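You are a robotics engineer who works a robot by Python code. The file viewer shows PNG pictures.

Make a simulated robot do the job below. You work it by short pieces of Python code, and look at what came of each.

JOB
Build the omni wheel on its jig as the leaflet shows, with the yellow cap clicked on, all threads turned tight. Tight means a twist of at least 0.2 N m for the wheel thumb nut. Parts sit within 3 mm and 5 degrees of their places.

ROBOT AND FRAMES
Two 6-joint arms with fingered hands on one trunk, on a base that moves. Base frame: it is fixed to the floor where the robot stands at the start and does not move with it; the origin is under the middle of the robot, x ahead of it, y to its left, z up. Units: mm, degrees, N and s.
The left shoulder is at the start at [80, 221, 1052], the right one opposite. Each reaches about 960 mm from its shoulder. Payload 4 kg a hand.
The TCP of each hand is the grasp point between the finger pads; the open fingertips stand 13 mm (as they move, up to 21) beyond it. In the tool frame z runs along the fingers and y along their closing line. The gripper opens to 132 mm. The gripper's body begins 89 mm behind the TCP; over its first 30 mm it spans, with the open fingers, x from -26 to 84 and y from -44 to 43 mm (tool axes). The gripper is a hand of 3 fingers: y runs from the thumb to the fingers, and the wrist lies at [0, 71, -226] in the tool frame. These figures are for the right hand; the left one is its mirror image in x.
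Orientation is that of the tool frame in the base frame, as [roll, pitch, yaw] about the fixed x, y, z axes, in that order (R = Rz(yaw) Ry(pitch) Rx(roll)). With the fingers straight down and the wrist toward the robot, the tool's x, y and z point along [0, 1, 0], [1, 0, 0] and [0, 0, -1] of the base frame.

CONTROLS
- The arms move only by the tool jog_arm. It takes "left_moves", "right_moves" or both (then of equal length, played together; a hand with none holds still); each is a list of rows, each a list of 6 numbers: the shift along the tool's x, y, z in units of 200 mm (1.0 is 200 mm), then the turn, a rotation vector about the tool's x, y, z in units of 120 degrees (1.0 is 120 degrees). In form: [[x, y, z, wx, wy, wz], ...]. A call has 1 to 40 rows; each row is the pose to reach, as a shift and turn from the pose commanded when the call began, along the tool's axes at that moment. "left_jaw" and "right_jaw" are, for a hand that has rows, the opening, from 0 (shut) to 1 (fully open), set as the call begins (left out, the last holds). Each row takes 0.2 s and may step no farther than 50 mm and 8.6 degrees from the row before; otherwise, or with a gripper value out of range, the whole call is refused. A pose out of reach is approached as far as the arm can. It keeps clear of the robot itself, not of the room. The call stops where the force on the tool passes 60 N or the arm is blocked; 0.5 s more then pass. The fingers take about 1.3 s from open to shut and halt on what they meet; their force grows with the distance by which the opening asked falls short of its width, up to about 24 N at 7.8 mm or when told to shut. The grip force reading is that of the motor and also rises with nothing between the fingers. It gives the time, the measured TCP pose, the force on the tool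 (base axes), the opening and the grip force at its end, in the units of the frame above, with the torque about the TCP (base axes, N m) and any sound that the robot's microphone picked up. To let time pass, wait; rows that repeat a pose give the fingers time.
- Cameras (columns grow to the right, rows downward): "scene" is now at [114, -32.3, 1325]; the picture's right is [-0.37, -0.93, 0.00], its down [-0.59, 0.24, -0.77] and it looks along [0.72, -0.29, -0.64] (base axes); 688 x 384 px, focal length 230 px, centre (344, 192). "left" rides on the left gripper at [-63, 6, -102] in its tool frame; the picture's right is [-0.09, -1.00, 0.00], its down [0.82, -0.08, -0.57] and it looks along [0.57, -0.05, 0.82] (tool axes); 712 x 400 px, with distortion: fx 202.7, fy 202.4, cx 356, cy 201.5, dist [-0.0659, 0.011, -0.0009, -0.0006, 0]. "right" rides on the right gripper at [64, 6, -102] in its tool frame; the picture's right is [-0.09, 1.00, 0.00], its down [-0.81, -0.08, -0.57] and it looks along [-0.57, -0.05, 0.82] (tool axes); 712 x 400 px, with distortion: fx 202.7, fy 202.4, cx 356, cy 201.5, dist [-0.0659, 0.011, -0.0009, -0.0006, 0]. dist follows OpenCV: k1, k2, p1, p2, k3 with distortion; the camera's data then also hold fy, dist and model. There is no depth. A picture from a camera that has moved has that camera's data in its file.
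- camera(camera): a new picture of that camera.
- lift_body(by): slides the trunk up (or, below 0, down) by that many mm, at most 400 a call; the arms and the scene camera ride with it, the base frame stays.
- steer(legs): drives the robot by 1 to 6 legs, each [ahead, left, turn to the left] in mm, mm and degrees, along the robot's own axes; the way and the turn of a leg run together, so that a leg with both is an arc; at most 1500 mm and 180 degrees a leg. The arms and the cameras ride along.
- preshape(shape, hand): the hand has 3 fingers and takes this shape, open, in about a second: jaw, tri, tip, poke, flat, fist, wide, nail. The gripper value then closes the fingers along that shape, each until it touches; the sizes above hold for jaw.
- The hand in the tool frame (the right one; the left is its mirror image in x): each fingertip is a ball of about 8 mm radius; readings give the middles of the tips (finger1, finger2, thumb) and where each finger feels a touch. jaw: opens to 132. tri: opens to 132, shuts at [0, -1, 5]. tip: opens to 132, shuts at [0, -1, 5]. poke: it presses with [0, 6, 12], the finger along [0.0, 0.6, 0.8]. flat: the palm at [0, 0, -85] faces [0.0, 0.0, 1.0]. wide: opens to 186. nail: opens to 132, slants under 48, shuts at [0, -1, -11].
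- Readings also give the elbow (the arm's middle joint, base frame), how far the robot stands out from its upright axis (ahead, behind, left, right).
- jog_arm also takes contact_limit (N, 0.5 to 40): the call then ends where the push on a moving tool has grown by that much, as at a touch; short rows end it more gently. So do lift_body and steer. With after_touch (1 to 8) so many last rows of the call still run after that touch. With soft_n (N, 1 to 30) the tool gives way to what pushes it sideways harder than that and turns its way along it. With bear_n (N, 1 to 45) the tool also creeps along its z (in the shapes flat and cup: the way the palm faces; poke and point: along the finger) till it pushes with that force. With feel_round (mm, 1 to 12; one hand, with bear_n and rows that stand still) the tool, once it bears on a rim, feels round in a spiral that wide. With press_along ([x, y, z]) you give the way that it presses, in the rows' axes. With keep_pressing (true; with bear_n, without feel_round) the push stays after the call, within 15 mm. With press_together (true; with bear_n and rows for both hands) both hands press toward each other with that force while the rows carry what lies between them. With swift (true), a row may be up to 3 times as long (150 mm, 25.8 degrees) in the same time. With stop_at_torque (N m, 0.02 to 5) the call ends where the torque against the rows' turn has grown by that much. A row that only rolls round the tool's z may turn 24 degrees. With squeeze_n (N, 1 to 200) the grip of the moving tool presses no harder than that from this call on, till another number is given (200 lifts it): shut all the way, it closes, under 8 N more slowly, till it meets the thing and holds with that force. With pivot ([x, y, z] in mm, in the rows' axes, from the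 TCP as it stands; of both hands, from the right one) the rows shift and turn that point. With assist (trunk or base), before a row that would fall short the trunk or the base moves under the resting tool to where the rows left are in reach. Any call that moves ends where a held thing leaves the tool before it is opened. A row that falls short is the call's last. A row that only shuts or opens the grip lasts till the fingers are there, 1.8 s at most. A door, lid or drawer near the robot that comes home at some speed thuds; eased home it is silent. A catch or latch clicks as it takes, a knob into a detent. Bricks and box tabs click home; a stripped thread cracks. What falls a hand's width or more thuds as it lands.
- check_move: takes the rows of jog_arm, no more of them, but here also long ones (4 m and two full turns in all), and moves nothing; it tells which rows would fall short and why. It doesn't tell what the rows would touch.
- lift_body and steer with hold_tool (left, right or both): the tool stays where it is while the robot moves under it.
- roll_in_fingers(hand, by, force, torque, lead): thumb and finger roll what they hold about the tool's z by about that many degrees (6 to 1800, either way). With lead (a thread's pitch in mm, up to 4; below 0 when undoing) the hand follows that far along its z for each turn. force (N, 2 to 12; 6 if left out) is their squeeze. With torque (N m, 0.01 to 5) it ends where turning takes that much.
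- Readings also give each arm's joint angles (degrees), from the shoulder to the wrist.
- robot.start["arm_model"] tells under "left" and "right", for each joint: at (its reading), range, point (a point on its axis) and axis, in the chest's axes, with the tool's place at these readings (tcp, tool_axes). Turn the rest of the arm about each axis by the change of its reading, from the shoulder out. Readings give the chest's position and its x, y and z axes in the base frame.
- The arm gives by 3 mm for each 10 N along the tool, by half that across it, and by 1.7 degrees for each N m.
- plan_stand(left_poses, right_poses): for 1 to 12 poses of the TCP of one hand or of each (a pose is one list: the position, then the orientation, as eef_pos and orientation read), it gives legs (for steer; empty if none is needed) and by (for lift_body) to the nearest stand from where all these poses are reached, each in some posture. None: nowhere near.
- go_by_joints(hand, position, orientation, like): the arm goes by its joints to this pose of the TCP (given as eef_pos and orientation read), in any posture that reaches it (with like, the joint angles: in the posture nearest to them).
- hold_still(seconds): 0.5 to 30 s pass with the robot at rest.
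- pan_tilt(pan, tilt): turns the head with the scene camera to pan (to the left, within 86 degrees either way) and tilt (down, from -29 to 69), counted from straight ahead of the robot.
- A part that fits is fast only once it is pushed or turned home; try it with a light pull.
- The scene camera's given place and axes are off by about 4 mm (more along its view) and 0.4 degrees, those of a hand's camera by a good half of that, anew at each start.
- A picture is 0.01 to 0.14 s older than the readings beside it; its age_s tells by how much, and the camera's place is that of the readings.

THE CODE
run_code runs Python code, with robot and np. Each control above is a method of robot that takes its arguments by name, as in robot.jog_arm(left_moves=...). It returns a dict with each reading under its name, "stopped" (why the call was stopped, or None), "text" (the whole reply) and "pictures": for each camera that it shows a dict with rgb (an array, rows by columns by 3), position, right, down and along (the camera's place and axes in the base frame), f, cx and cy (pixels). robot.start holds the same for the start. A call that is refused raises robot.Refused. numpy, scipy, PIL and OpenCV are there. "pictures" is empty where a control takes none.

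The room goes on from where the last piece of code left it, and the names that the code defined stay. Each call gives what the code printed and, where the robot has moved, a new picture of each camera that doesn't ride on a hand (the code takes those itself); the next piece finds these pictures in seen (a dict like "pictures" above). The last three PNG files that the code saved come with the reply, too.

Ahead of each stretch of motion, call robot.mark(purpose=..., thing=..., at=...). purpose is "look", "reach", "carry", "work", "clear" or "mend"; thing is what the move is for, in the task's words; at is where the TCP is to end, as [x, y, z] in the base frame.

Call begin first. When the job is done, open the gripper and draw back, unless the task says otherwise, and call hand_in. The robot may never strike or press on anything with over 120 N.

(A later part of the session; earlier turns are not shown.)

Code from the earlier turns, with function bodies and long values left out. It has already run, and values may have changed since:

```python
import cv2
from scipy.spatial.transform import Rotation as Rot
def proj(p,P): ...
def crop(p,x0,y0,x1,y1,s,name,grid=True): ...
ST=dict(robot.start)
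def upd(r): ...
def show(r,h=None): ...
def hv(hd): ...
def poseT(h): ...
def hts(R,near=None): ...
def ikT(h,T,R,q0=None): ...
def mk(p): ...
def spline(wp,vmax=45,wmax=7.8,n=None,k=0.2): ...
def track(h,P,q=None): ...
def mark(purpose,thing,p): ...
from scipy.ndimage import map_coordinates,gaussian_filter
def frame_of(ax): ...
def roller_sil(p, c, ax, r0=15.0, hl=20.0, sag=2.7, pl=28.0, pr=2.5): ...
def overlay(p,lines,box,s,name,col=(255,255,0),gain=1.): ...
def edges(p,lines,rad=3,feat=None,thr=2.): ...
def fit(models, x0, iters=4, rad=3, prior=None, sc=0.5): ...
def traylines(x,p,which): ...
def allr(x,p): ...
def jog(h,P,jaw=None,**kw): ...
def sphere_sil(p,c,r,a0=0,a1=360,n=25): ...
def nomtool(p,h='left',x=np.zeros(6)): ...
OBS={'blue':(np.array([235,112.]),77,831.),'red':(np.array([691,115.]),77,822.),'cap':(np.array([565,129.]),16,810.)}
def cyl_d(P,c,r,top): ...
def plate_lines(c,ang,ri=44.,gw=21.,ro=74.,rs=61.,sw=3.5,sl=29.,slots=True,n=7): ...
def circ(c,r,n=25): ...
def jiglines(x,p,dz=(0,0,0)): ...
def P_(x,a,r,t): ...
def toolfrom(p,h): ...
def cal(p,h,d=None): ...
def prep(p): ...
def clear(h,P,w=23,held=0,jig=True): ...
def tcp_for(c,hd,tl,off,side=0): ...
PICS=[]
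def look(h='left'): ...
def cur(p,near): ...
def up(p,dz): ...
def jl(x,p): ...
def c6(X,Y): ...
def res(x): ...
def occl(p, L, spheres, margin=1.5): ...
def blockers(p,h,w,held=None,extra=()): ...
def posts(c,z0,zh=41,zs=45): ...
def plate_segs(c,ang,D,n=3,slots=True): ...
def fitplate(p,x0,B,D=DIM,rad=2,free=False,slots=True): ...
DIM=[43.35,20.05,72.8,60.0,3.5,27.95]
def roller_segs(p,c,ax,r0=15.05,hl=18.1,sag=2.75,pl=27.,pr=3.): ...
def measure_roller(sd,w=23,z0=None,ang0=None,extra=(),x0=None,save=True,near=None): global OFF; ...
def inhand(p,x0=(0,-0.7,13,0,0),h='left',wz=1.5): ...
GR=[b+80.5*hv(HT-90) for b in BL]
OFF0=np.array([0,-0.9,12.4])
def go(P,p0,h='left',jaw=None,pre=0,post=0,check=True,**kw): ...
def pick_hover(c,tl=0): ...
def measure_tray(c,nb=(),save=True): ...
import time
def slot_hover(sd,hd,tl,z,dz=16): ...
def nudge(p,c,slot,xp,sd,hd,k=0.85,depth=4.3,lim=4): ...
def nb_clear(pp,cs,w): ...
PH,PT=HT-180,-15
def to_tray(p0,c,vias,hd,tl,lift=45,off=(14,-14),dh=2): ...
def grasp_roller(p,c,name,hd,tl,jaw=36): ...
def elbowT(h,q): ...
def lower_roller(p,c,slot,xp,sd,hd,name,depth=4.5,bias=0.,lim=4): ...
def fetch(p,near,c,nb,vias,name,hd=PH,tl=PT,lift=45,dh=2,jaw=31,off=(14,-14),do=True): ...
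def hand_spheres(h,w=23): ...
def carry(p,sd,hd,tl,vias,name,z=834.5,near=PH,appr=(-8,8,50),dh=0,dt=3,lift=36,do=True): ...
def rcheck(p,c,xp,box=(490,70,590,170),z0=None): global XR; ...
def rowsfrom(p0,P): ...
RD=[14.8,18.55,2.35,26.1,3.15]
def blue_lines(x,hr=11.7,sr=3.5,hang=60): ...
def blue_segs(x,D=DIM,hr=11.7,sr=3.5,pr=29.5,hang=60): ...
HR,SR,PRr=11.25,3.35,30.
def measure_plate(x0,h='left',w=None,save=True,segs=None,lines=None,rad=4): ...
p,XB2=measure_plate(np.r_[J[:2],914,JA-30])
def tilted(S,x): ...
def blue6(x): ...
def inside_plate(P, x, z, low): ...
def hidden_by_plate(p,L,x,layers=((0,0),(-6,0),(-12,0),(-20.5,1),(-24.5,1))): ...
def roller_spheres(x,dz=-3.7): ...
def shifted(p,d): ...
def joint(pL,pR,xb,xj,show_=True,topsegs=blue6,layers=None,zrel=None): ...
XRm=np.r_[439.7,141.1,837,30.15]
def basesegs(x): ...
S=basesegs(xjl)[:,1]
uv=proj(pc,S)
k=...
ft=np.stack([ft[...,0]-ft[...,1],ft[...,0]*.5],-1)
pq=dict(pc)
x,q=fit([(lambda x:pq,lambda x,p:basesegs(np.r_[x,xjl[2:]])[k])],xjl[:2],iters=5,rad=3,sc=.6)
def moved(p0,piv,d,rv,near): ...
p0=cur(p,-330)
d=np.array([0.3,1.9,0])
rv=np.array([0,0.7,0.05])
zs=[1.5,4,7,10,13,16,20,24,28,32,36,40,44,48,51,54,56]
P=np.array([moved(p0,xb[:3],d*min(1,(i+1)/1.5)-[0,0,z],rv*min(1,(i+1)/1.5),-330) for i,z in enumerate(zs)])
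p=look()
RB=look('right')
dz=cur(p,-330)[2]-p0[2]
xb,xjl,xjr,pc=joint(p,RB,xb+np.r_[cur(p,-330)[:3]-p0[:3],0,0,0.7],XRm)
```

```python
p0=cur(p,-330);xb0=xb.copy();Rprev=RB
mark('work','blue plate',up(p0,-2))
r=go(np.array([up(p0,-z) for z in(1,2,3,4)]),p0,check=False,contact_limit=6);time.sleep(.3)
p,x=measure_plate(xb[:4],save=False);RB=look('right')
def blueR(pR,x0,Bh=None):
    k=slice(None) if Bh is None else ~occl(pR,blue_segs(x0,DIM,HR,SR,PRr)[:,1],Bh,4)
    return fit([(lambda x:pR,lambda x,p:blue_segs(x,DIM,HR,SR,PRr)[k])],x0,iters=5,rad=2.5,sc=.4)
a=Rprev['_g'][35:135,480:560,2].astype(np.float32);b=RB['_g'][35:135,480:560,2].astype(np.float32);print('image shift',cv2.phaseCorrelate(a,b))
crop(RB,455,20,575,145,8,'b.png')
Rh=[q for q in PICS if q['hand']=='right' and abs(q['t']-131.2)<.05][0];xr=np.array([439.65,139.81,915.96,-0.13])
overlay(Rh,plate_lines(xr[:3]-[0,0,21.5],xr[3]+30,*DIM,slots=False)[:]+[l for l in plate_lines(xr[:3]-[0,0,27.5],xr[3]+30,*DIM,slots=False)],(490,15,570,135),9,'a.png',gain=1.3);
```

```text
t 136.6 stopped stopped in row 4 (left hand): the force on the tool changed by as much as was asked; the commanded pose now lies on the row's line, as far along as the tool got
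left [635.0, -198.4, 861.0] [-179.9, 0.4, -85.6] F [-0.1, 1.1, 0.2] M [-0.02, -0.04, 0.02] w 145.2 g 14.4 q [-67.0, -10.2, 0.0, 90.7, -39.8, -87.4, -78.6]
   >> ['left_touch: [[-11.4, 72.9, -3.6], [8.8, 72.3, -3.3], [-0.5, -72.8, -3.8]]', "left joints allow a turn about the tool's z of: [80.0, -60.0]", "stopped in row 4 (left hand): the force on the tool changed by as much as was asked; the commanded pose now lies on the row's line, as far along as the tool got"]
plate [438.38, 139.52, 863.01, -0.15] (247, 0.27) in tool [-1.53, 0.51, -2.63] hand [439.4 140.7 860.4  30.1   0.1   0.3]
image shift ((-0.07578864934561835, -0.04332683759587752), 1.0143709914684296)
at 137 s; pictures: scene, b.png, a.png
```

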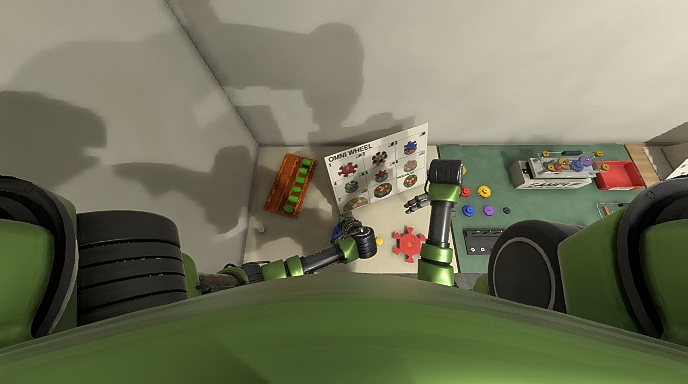

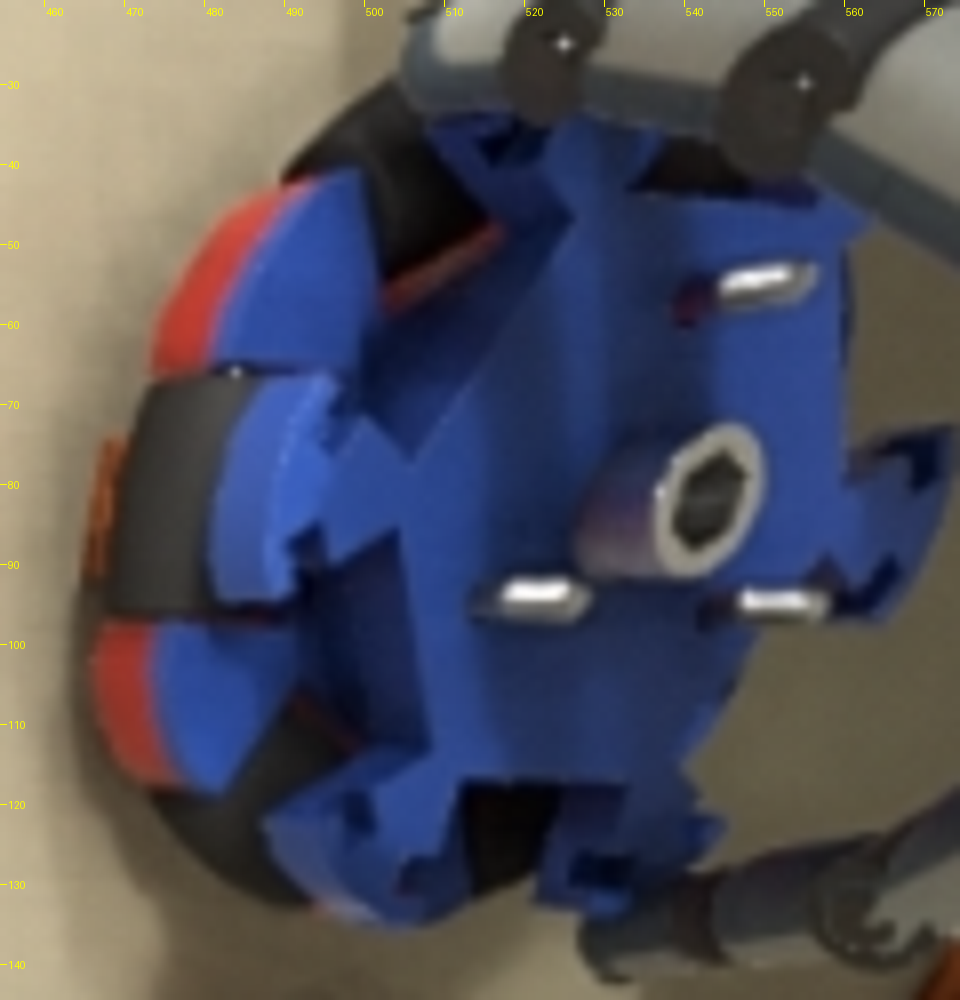

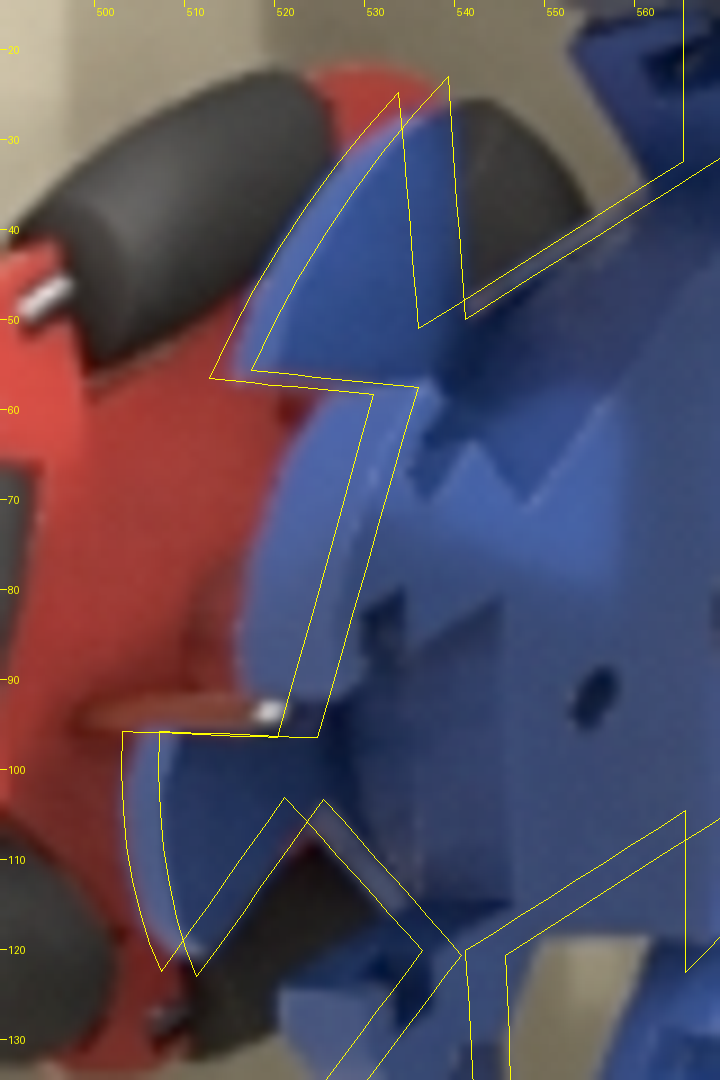

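```python
ZB=835.5;J=np.array([438.0,138.8,835.5]);XP=np.array([438.0,138.8,863,-0.1]);ZG=863.
OFF=OFF0.copy()
for sd,hd,tl,sdt in((0,-360,-20,0),(60,-300,-22,0),(120,-240,-20,0),(180,-180,-22,0),(-120,-120,-20,0),(-60,-60,-22,0),(-60,-60,-22,8),(-60,-60,-22,-8),(-60,-60,-18,-8)):
    c=J+60*hv(sd);c[2]=859;pp=tcp_for(c,hd,tl,OFF0,sdt);print(sd,tl,sdt,clear('left',pp,31))
    for dz in(0,50):
        q,e=ikT('left',*mk(up(pp,dz)),[-45,0,0,80,0,-80,np.clip(40+(hd+210),-170,170)]);print('     ',dz,q,round(e,1),elbowT('left',q)[0].round())
p0=cur(p,-330)
mark('clear','blue plate',up(p0,45))
r=go(np.array([up(p0,z) for z in(6,20,36,45)]),p0,jaw=163*132/186,pre=1)
r=upd(robot.preshape(shape='jaw',hand='left'));show(r,'left')
p,x=measure_plate(XP,w=132);RB=look('right');crop(RB,455,10,600,145,6,'b.png');
```

```text
0 -20 0 {'leaf': (35.5, 0), 'hub': (19.4, 0), 'stud': (13.6, 0)}
      0 [ -43.4   -4.1    0.    88.1  -14.4  -70.  -133.2] 0.0 207.0
      50 [ -43.4   -5.2    0.    97.7  -13.8  -78.1 -135.3] 0.0 202.0
60 -22 0 {'hub': (20.5, 0), 'stud': (3.4, 0)}
      0 [-37.3 -14.8   0.   98.  -17.8 -85.9 -80.9] 0.0 163.0
      50 [-37.3 -16.    0.  107.4 -17.8 -93.7 -83.4] 0.0 158.0
120 -20 0 {'blue': (48.6, 0), 'hub': (19.4, 0), 'stud': (13.6, 0)}
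      0 [ -51.1  -22.4    0.   103.9   -3.  -101.2   -8.9] 0.0 115.0
      50 [ -51.1  -23.9    0.   113.3   -3.1 -109.2   -9.3] 0.0 108.0
180 -22 0 {'hub': (20.5, 0), 'stud': (3.4, 0)}
      0 [-68.3 -17.6   0.  100.3  16.8 -89.6  67.2] 0.0 127.0
      50 [-68.2 -18.9   0.  109.7  16.9 -97.4  69.6] 0.0 120.0
-120 -20 0 {'cap': (58.8, 0), 'hub': (19.4, 0), 'stud': (13.6, 0)}
      0 [-65.   -6.1   0.   90.2  17.1 -73.1 121.7] 0.0 197.0
      50 [-65.   -7.1   0.   99.7  16.5 -81.1 124.2] 0.0 191.0
-60 -22 0 {'hub': (20.5, 0), 'stud': (3.4, 0)}
      0 [-53.9   1.    0.   82.5   3.5 -65.7 172. ] 5.7 235.0
      50 [-53.7  -0.2   0.   92.2   3.5 -74.2 172. ] 7.1 229.0
-60 -22 8 {'hub': (20.1, 0), 'stud': (2.7, 0)}
      0 [-57.7   0.5   0.   82.9  -2.7 -65.1 172. ] 13.2 234.0
      50 [-58.   -0.6   0.   92.6  -3.2 -73.6 172. ] 12.0 228.0
-60 -22 -8 {'hub': (20.1, 0), 'stud': (2.7, 0)}
      0 [-49.8   1.7   0.   81.4  10.1 -66.5 171.4] 0.0 236.0
      50 [-49.4   0.5   0.   91.2  10.2 -75.  172. ] 2.6 230.0
-60 -18 -8 {'hub': (17.9, 0), 'stud': (0.9, 0)}
      0 [-49.3  -1.    0.   84.6  11.3 -63.2 170.1] 0.0 223.0
      50 [-49.3  -2.1   0.   94.2  10.7 -71.6 171.8] 0.0 217.0
t 138.9 stopped None
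left [636.2, -196.8, 906.3] [-179.9, 0.4, -85.6] F [0.2, 0.6, 0.2] M [0.02, 0.01, 0.03] w 164.6 g 0.0 q [-67.0, -11.8, 0.0, 99.8, -39.8, -93.2, -83.5]
   >> ["left joints allow a turn about the tool's z of: [80.0, -40.0]"]
t 139.8 stopped None
left [636.0, -197.0, 906.1] [-179.9, 0.4, -85.6] F [0.2, -0.2, 0.3] M [0.01, 0.03, 0.01] w 131.4 g 0.0 q [-67.0, -11.7, 0.0, 99.7, -39.8, -93.2, -83.5]
plate [438.63, 139.36, 864.4, -0.13] (253, 0.26) in tool [-1.07, 0.47, 42.4] hand [439.6 140.4 906.8  30.    0.1   0.4]
at 140 s; pictures: scene, a.png, b.png
```

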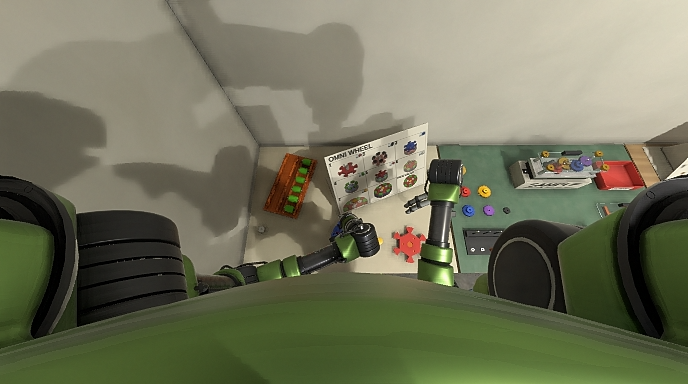

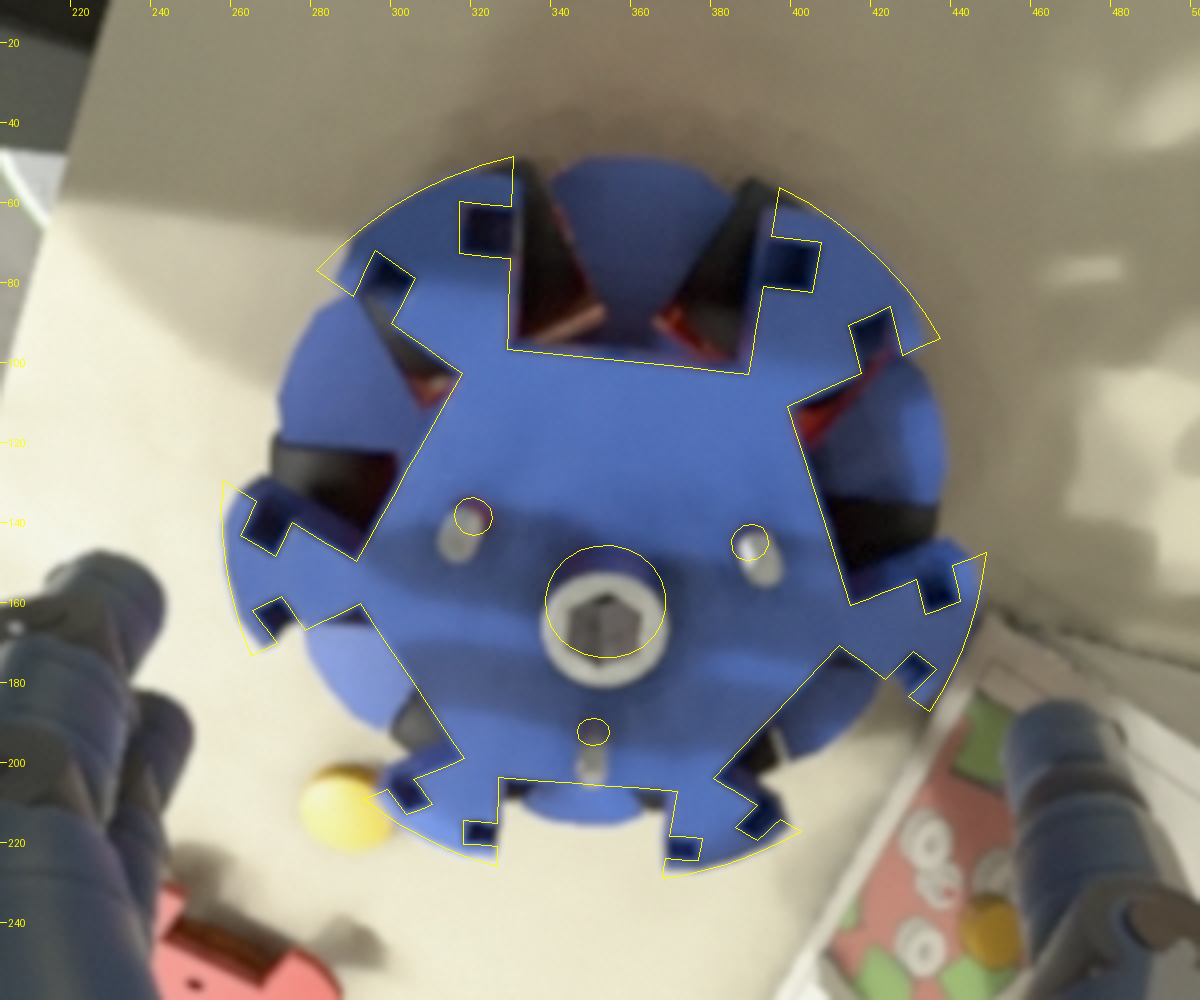

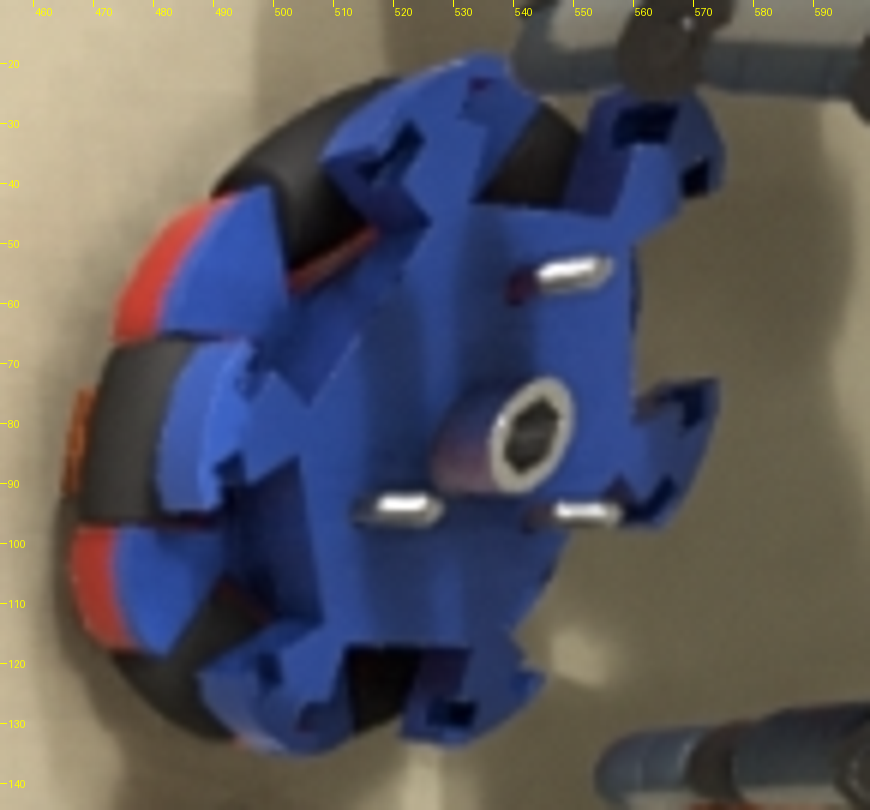

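```python
OBS.pop('blue');OBS['wheel']=(J[:2],42,863.)
XP=np.array([438.0,138.8,863.5,-0.1]);ZG=863.5
p0=cur(p,-330);hov=up(tcp_for(GR[0],PH,PT,OFF0),26)
P=spline([p0,[385,160,912,-302,-6,0],[270,215,900,-245,-13,0],up(hov,18)+[14,-10,0,-7,0,0],hov],vmax=42,wmax=7.6)
Q,w=track('left',P);print(len(P),w,clear('left',P[:4],132),clear('left',P[4:],70),min(elbowT('left',q)[0] for q in Q),Q.min(0),Q.max(0))
mark('reach','green roller',hov)
r=go(P,p0,jaw=36);time.sleep(.5)
out=measure_tray(GR[0],[GR[1],GR[2]])
```

```text
20 3.579358541668408e-10 {'wheel': (39.0, 2), 'hub': (33.6, 3), 'stud': (25.9, 3)} {'wheel': (40.4, 0), 'hub': (27.3, 0), 'stud': (23.8, 1)} 154.1557000018855 [ -65.6  -16.2    0.    90.6  -39.  -107.9  -82.8] [  3.7  -8.9   0.  105.2  -8.2 -94.1 -19.7]
t 144.3 stopped None
left [860.1, -14.1, 857.1] [165.1, 0.2, 48.8] F [-0.5, -0.5, -0.7] M [-0.01, -0.01, 0.01] w 36.8 g 0.0 q [3.8, -9.2, 0.0, 90.9, -8.1, -105.4, -19.8]
   >> ["left joints allow a turn about the tool's z of: [140.0, -190.0]"]
tray shift [-1.21, 0.51, -2.16, 0.08] (102, 0.36) in tool [ 1.9 -6.  36.6]
at 144 s; pictures: scene, a.png
```

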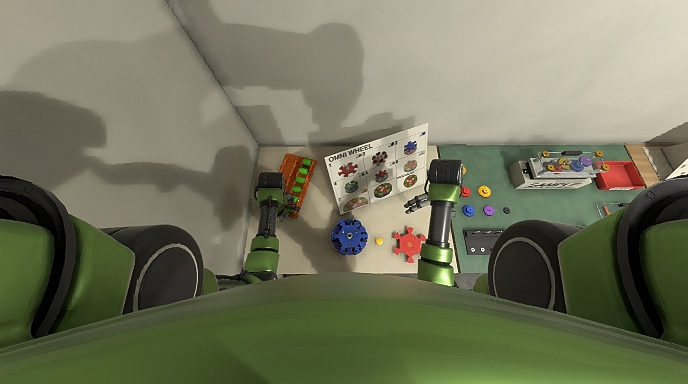

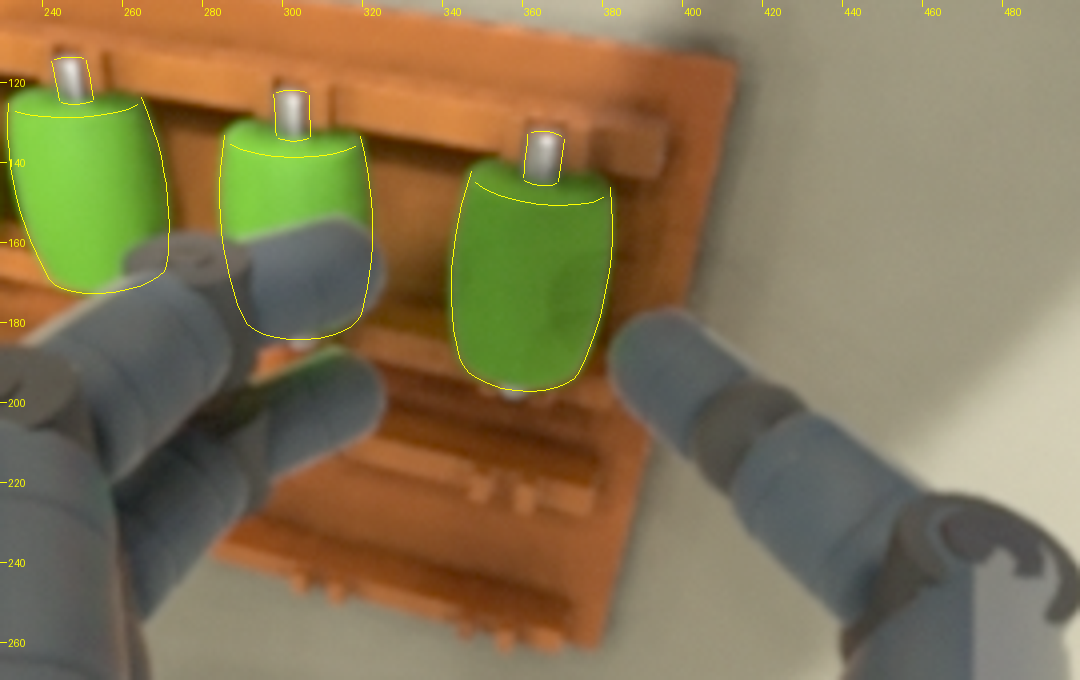

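```python
def measure_roller(sd,w=23,x0=None,save=True):
    global OFF
    p=look();pc=cal(p,'left');pc['T'],pc['R']=toolfrom(p,'left')
    x,qq,q,L=inhand(p,np.r_[OFF[:2],12.7,0,0],wz=3);OFF=x[:3].copy()
    x0=XP if x0 is None else x0
    B=blockers(pc,'left',w,OFF,posts(np.r_[x0[:2],ZB],x0[2]))
    if PLACED: B=np.r_[B,np.array([[*(np.array(x0[:3])+60*hv(a)+t*hv(a-90)+[0,0,-3.7]),r] for a in PLACED for t,r in((-8,10.5),(0,11),(8,10.5))])]
    xp,q2=fitplate(pc,x0,B,rad=3)
    T,R=pc['T'],pc['R'];c=T+R@OFF;ax=R@np.array([1,np.tan(np.radians(x[3])),np.tan(np.radians(x[4]))])
    a=xp[3]+60*np.round((sd-xp[3])/60);slot=xp[:3]+60*hv(a);d=c-slot
    yaw=np.degrees(np.arcsin(ax@hv(a)/np.linalg.norm(ax)))
    print('inhand',np.round(x,2),qq,'plate',np.round(xp,2).tolist(),q2,'| off radial %.2f tang %.2f dz %.2f yaw %.2f pitch %.2f'%(d@hv(a),d@hv(a-90),d[2],yaw,np.degrees(np.arcsin(ax[2]))))
    if save:
        uv=proj(pc,xp[:3])[0];uc=proj(pc,c)[0];m=(uv+uc)/2
        overlay(pc,plate_lines(xp[:3],xp[3],*DIM)+roller_segs(pc,c,ax,*RD),(m[0]-110,m[1]-110,m[0]+110,m[1]+70),5,'a.png',gain=1.4)
    return p,c,slot,xp
PLACED=[]
p,x=grasp_roller(out[0],out[1],'green roller',PH,PT,jaw=None);OFF=x[:3].copy()
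out=carry(p,0,-360,-20,[[255,245,900,-245,-17,0],[355,210,920,-312,-19,0]],'green roller',z=ZG,appr=(-16,2,22),dh=7,dt=0)
```

```text
t 145.8 stopped None
left [863.0, -12.6, 831.8] [164.8, -0.4, 48.7] F [-0.9, 0.4, -0.1] M [0.03, -0.01, -0.02] w 36.8 g 0.1 q [3.5, -7.9, 0.0, 85.4, -8.3, -100.8, -18.8]
   >> ["left joints allow a turn about the tool's z of: [140.0, -190.0]"]
t 147.3 stopped None
left [863.0, -12.5, 831.7] [164.8, -0.4, 48.7] F [-0.9, 0.3, 0.1] M [-0.02, 0.0, 0.02] w 24.9 g 10.5 q [3.5, -7.9, 0.0, 85.4, -8.3, -100.8, -18.8]
   >> ['left_mean force: [-0.34, 0.37, 0.01]', 'left_touch: [[-9.9, 11.4, 7.2], [9.6, 12.6, 6.0], [-0.6, -15.5, 6.8]]', 'right_mean force: [0.08, 0.12, -0.05]', "left joints allow a turn about the tool's z of: [140.0, -190.0]"]
inhand [0.41, -1.12, 12.48, -0.76, 0.71] (74, 0.24)
25 {'leaf': (44.5, 19), 'wheel': (21.3, 21), 'hub': (37.1, 21), 'stud': (29.1, 21)} ik 0.0 elbow u 174 q [ -43.3  -14.4    0.    87.5  -21.5 -108.3 -134.3] [  3.5  -4.6   0.  105.4  -8.4 -73.7 -19. ] seat {'leaf': (35.9, 0), 'wheel': (3.7, 0), 'hub': (19.3, 0), 'stud': (13.6, 0)}
t 152.9 stopped None
left [693.5, -221.7, 895.9] [159.9, -0.5, -115.4] F [0.0, -0.2, -0.7] M [-0.03, -0.01, 0.02] w 25.0 g 9.7 q [-43.1, -5.1, 0.0, 93.5, -13.7, -73.8, -134.3]
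   >> ['left_touch: [[-10.3, 12.1, 5.5], [9.0, 12.3, 5.7], [0.2, -14.9, 5.9]]', "left joints allow a turn about the tool's z of: [30.0, -70.0]"]
stands out [414.0, 290.0, 321.0, 376.0] [ 203.1  -35.9 1179.7]
inhand [ 0.2 -1.  13.2  0.3  0.3] (97, 0.14) plate [438.12, 138.25, 863.48, -0.18] (116, 0.13) | off radial 1.01 tang -1.44 dz 19.74 yaw 0.17 pitch 0.39
at 153 s; pictures: scene, a.png
```

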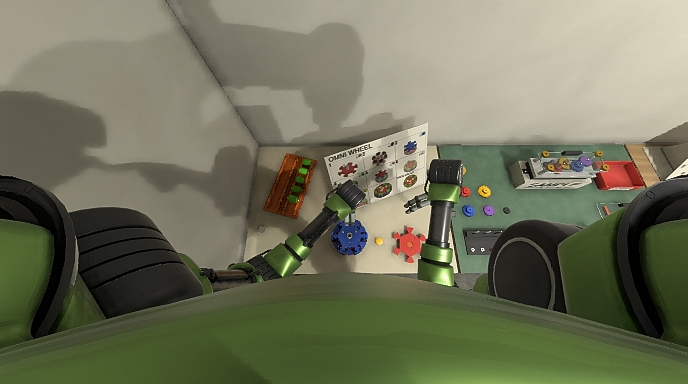

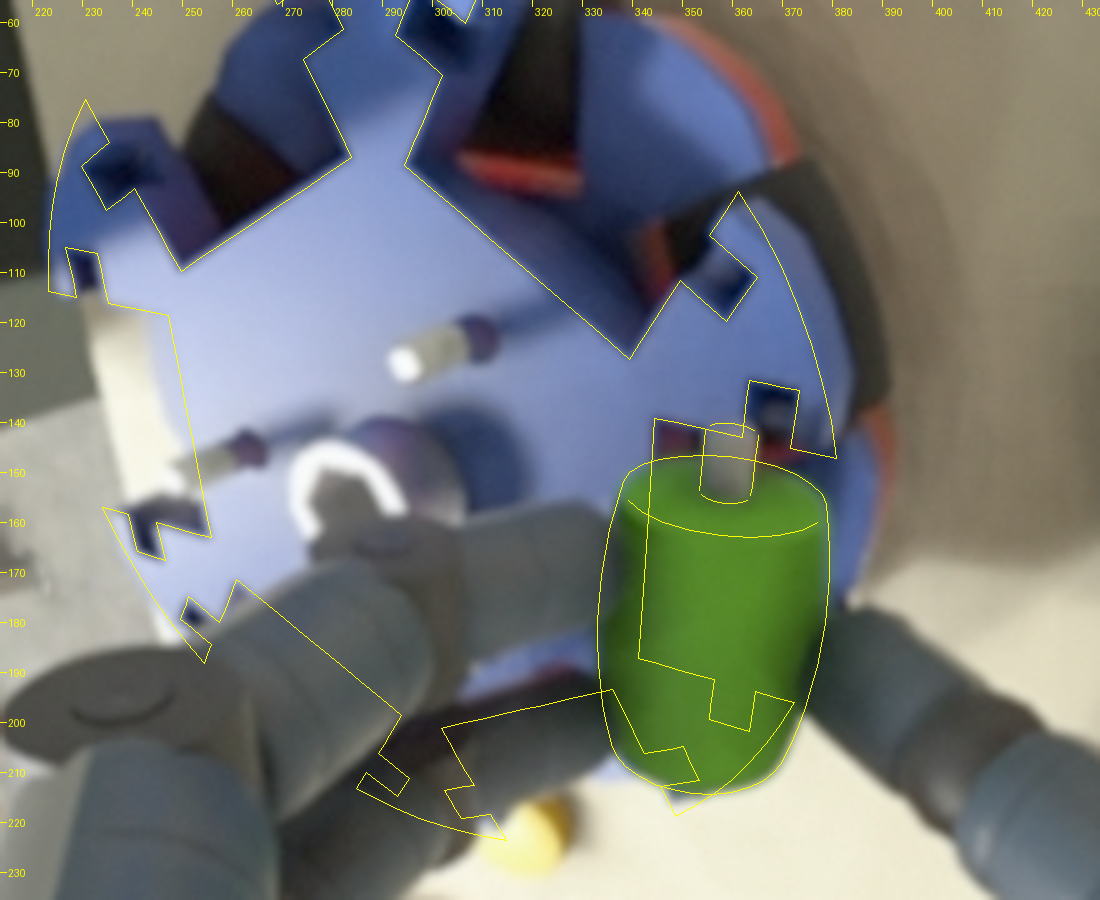

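```python
p,c,slot,xp=out
p,c,slot,xp=lower_roller(p,c-0.4*hv(-90),slot,xp,0,-360,'green roller',bias=-.1)
```

```text
t 154.9 stopped None
left [691.5, -223.7, 872.4] [159.8, -0.1, -115.4] F [0.7, -0.3, -0.9] M [0.0, 0.0, -0.03] w 24.9 g 10.1 q [-43.8, -4.2, 0.0, 88.7, -14.5, -70.5, -132.6]
   >> ['left_touch: [[-10.5, 11.2, 6.3], [9.7, 10.5, 5.3], [0.2, -14.9, 6.8]]', "left joints allow a turn about the tool's z of: [30.0, -80.0]"]
inhand [-0.2 -1.7 12.8  1.  -0.1] (86, 0.1) plate [438.89, 138.36, 862.68, -0.17] (134, 0.14) | off radial -0.44 tang -0.04 dz -3.71 yaw -0.37 pitch 0.47
at 155 s; pictures: scene, a.png
```

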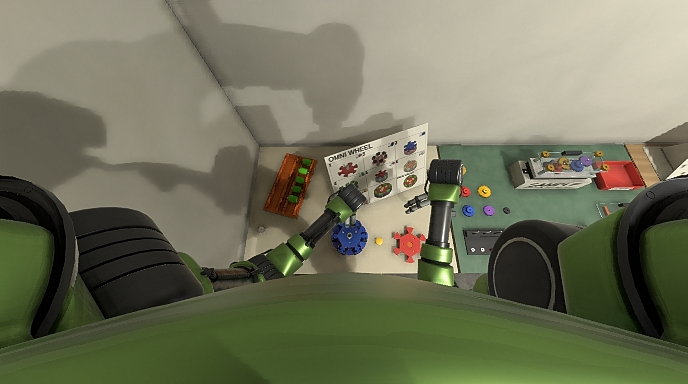

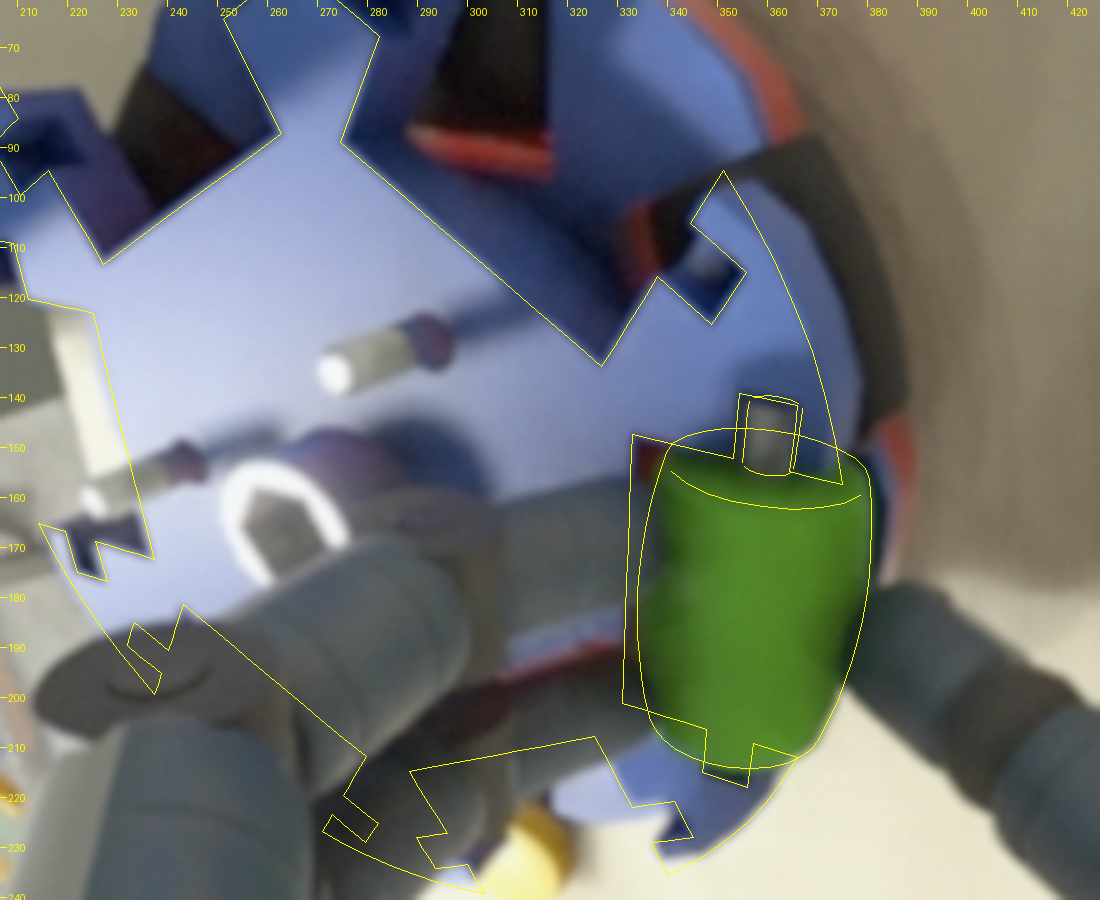

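```python
PLACED.append(0)
out=fetch(p,-360,GR[1],[GR[2],GR[3]],[[370,205,915,-318,-19,0],[265,255,900,-250,-17,0]],'green roller',lift=30,dh=-7,jaw=36,off=(12,-12))
```

```text
25 {'leaf': (43.4, 1), 'wheel': (43.4, 0), 'hub': (39.1, 0), 'stud': (30.1, 0)} ik 0.0 elbow u 173 q [ -43.6  -14.1    0.    83.6  -21.6 -109.3 -133.4] [  1.2  -1.9   0.  104.6  -7.2 -72.6 -17. ]
t 161.5 stopped None
left [899.5, -45.8, 858.0] [164.5, 0.3, 48.7] F [0.3, 0.2, -0.7] M [-0.03, 0.02, 0.02] w 35.5 g 0.1 q [1.4, -2.3, 0.0, 84.2, -7.0, -105.4, -17.5]
   >> ["left joints allow a turn about the tool's z of: [140.0, -190.0]"]
tray shift [-1.35, 1.8, -0.86, 0.49] (103, 0.24) in tool [ 0.9 -8.7 37.4]
at 162 s; pictures: scene, a.png, b.png
```

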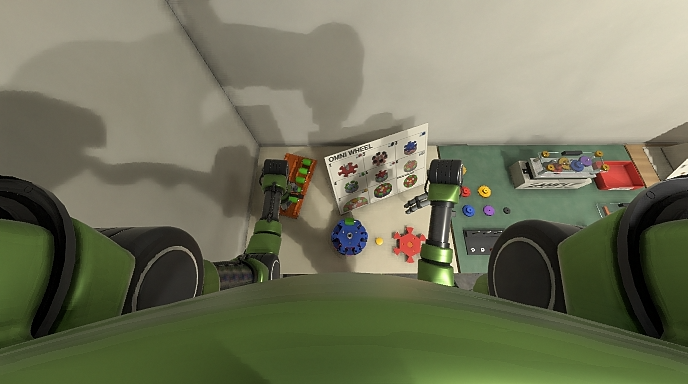

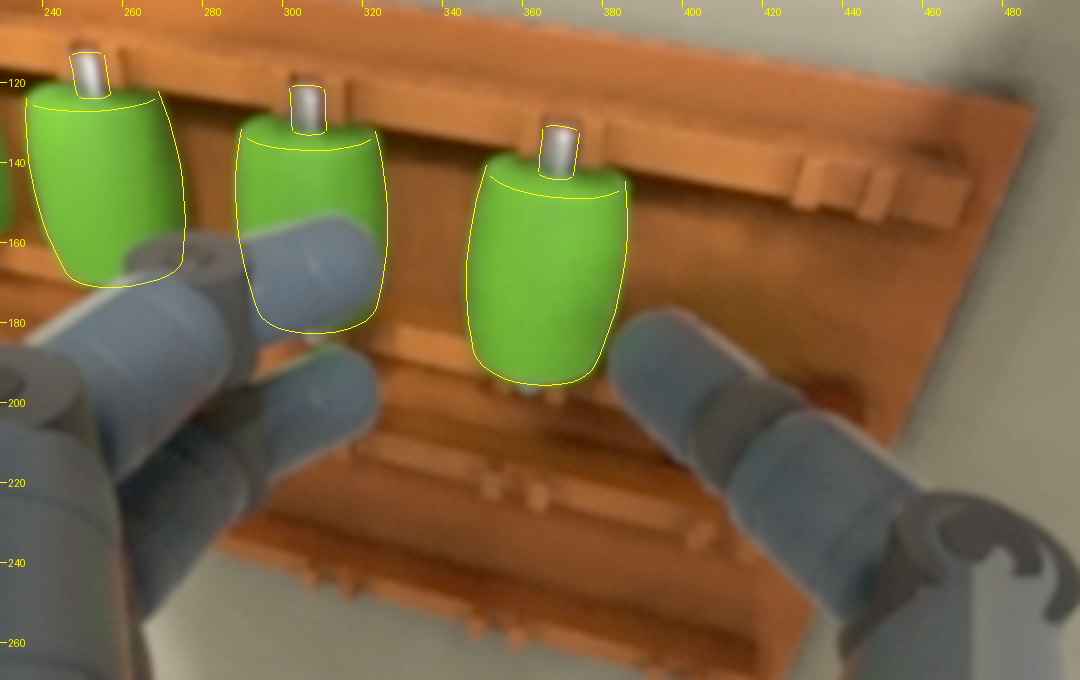

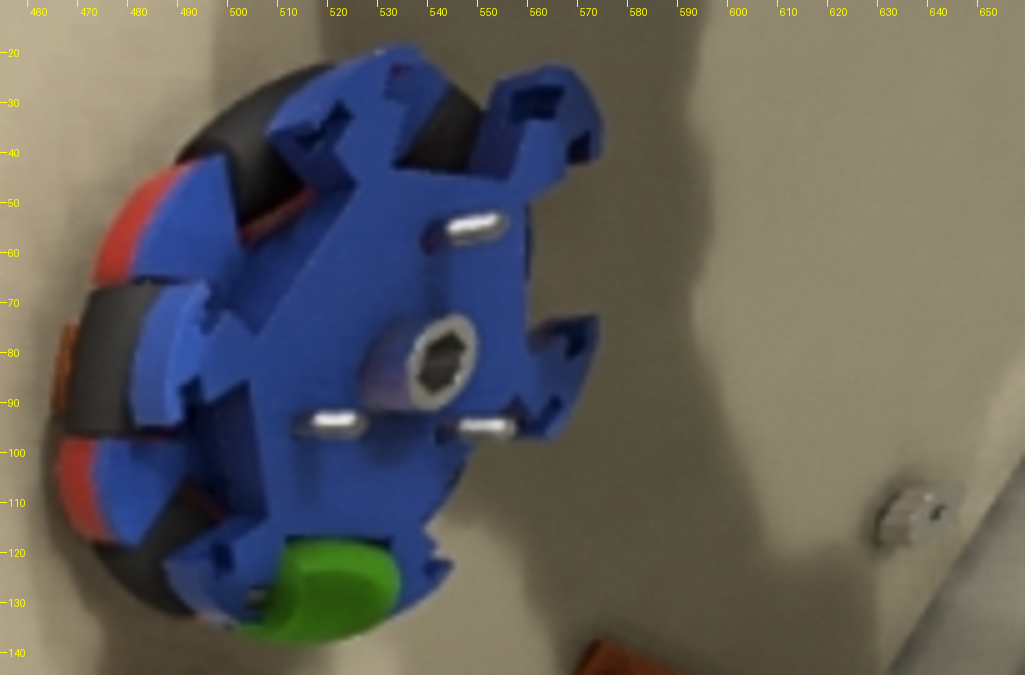

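```python
p,x=grasp_roller(out[0],out[1],'green roller',PH,PT,jaw=None);OFF=x[:3].copy()
out=carry(p,60,-300,-23,[[270,250,902,-240,-18,0]],'green roller',z=ZG,appr=(-20,12,22),dh=9,dt=0)
```

```text
t 163.2 stopped None
left [898.9, -43.7, 831.3] [165.3, -0.1, 48.6] F [0.8, -0.8, 0.4] M [-0.03, 0.01, -0.03] w 35.5 g 0.1 q [1.1, -0.7, 0.0, 77.9, -7.3, -101.3, -16.6]
   >> ["left joints allow a turn about the tool's z of: [140.0, -190.0]"]
t 164.5 stopped None
left [898.8, -43.7, 831.2] [165.3, -0.2, 48.6] F [-0.7, 0.6, 1.1] M [-0.02, 0.02, 0.02] w 21.5 g 10.0 q [1.1, -0.7, 0.0, 77.9, -7.3, -101.3, -16.6]
   >> ['left_mean force: [-0.09, -0.04, 0.26]', 'left_touch: [[-10.5, 12.5, 6.3], [9.7, 12.8, 6.2], [0.5, -14.1, 6.3]]', 'right_mean force: [0.04, 0.13, 0.05]', "left joints allow a turn about the tool's z of: [140.0, -190.0]"]
inhand [0.82, -0.34, 12.56, -0.03, 0.41] (68, 0.19)
17 {'wheel': (23.1, 13), 'hub': (41.8, 13), 'stud': (21.2, 13)} ik 0.0 elbow u 160 q [ -36.3  -16.9    0.    80.4  -17.2 -109.4  -83. ] [  1.2  -1.    0.  107.2  -7.3 -89.  -17. ] seat {'wheel': (4.5, 0), 'hub': (21.4, 0), 'stud': (3.6, 0)}
t 168.5 stopped None
left [688.4, -159.0, 894.5] [157.3, -0.2, -55.2] F [-0.1, 0.1, -1.3] M [0.02, 0.05, -0.01] w 22.6 g 10.1 q [-36.8, -15.9, 0.0, 102.8, -17.2, -88.9, -82.1]
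   >> ['left_touch: [[-9.4, 13.6, 6.9], [10.5, 13.9, 7.5], [-0.4, -14.0, 5.0]]', "left joints allow a turn about the tool's z of: [70.0, -40.0]"]
stands out [408.0, 290.0, 330.0, 376.0] [ 158.3  -94.3 1187.5]
inhand [ 0.7 -0.3 12.9  0.7  0.9] (102, 0.21) plate [439.1, 138.59, 863.5, -0.19] (117, 0.13) | off radial 0.32 tang -1.36 dz 17.37 yaw -0.35 pitch -0.48
at 169 s; pictures: scene, a.png
```

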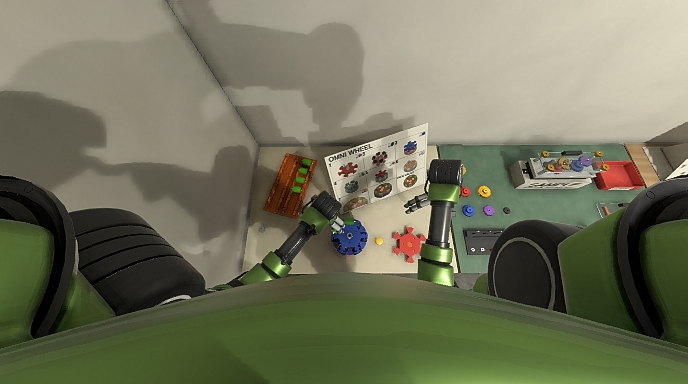

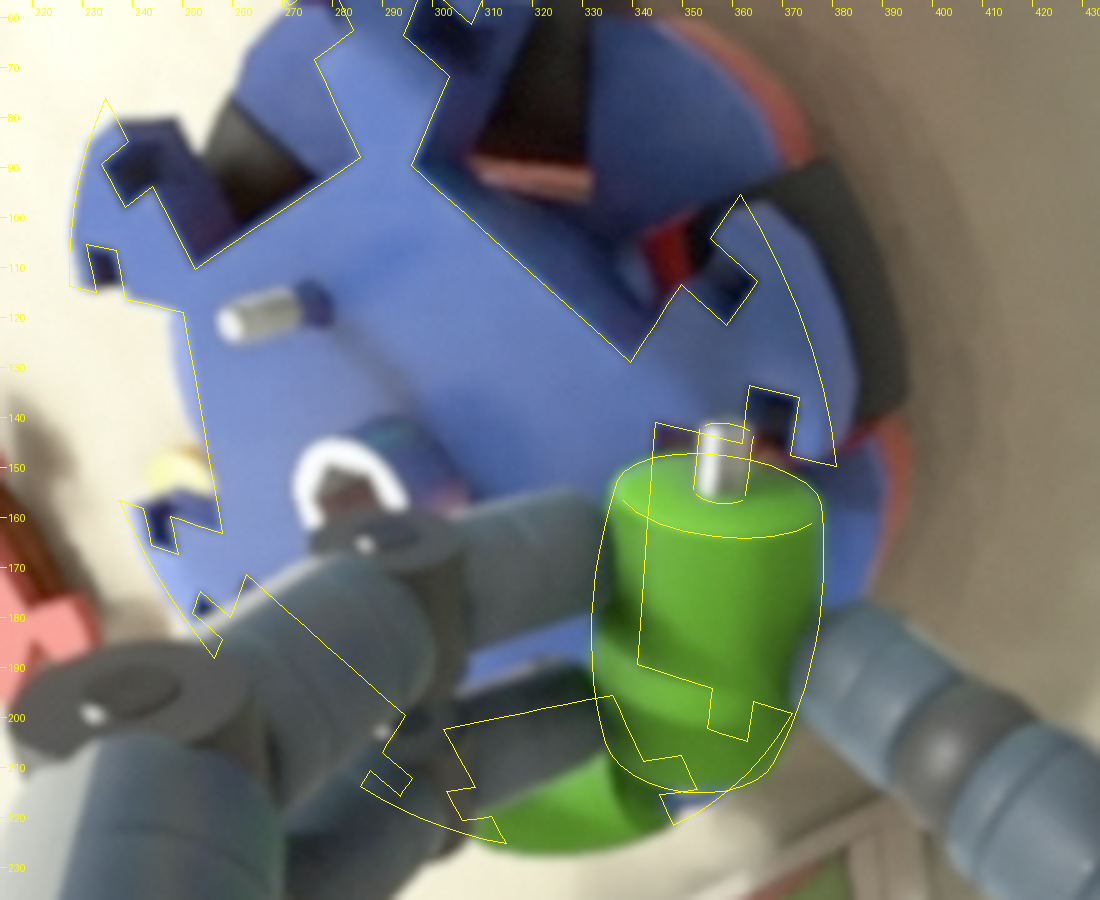

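```python
p,c,slot,xp=out
p,c,slot,xp=lower_roller(p,c-0.4*hv(60-90),slot,xp,60,-300,'green roller',bias=-.1)
```

```text
t 170.1 stopped stopped in row 5 (left hand): the force on the tool changed by as much as was asked; the commanded pose now lies on the row's line, as far along as the tool got
left [689.4, -160.0, 883.1] [157.2, -0.1, -55.3] F [0.9, -0.4, 0.0] M [-0.01, 0.0, -0.01] w 23.0 g 9.9 q [-36.9, -15.3, 0.0, 100.6, -17.2, -87.5, -81.5]
   >> ['left_touch: [[-10.6, 12.0, 6.7], [10.6, 13.2, 7.4], [0.6, -13.6, 5.6]]', "left joints allow a turn about the tool's z of: [70.0, -50.0]", "stopped in row 5 (left hand): the force on the tool changed by as much as was asked; the commanded pose now lies on the row's line, as far along as the tool got"]
inhand [ 0.6 -0.4 13.1  0.5  1.1] (102, 0.23) plate [438.5, 139.28, 863.07, -1.02] (122, 0.13) | off radial -0.71 tang 0.31 dz 7.39 yaw 0.53 pitch -0.74
at 170 s; pictures: scene, a.png
```

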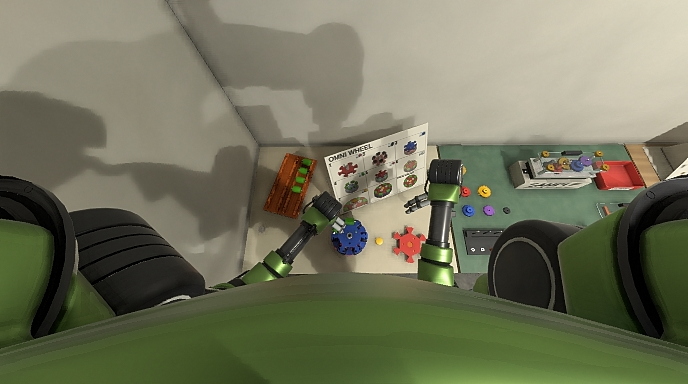

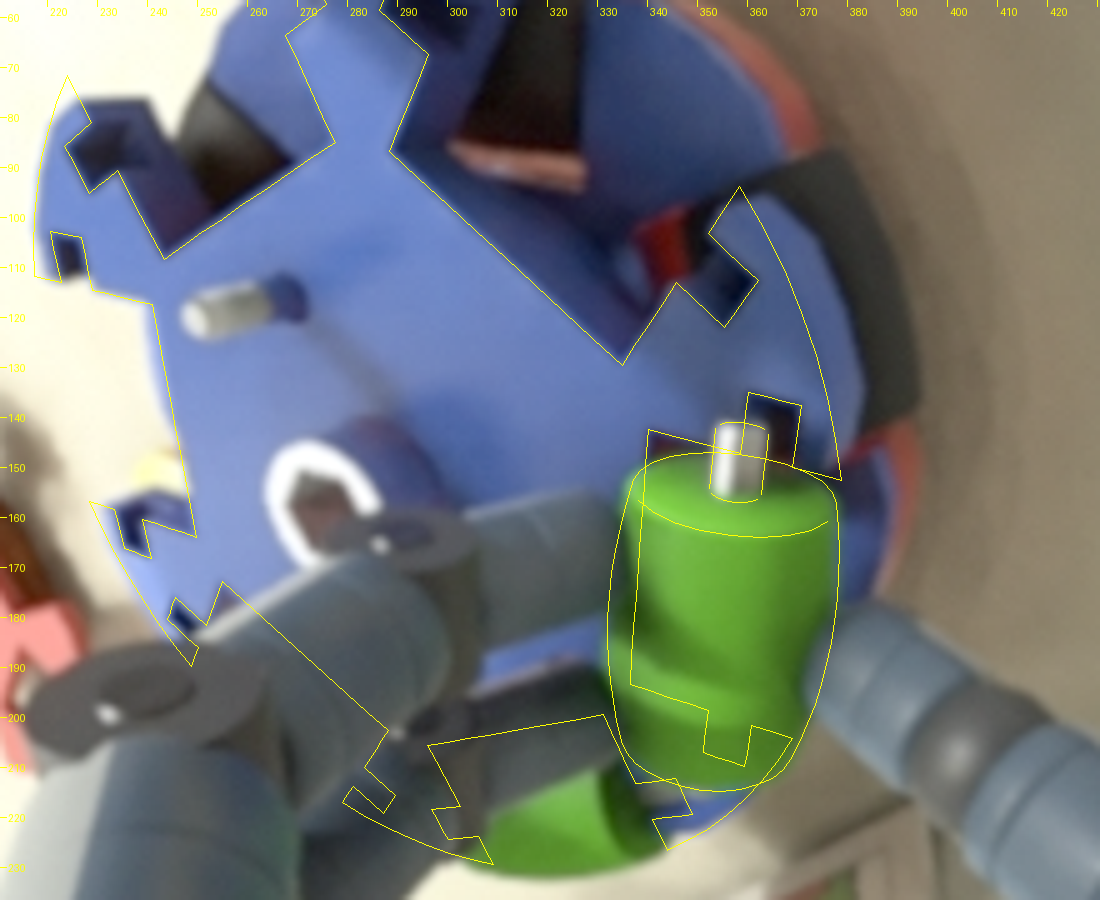

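```python
p,c,slot,xp=lower_roller(p,c+0.3*hv(60-90),slot,xp,60,-300,'green roller',bias=0,lim=5)
```

```text
t 171.8 stopped None
left [691.1, -158.8, 873.4] [157.2, -0.2, -55.3] F [-0.3, 0.3, 3.6] M [0.0, 0.04, -0.01] w 19.3 g 10.1 q [-36.5, -15.0, 0.0, 98.6, -17.2, -85.7, -81.3]
   >> ['left_touch: [[-5.9, 14.2, 13.4], [6.9, 14.5, 12.4], [0.2, -12.1, 4.6]]', "left joints allow a turn about the tool's z of: [70.0, -60.0]"]
inhand [-0.8 -1.8 12.8  0.4  3.7] (87, 0.15) plate [438.71, 140.11, 862.5, -1.35] (138, 0.14) | off radial 1.95 tang -1.28 dz -2.71 yaw -0.09 pitch -2.88
at 172 s; pictures: scene, a.png
```

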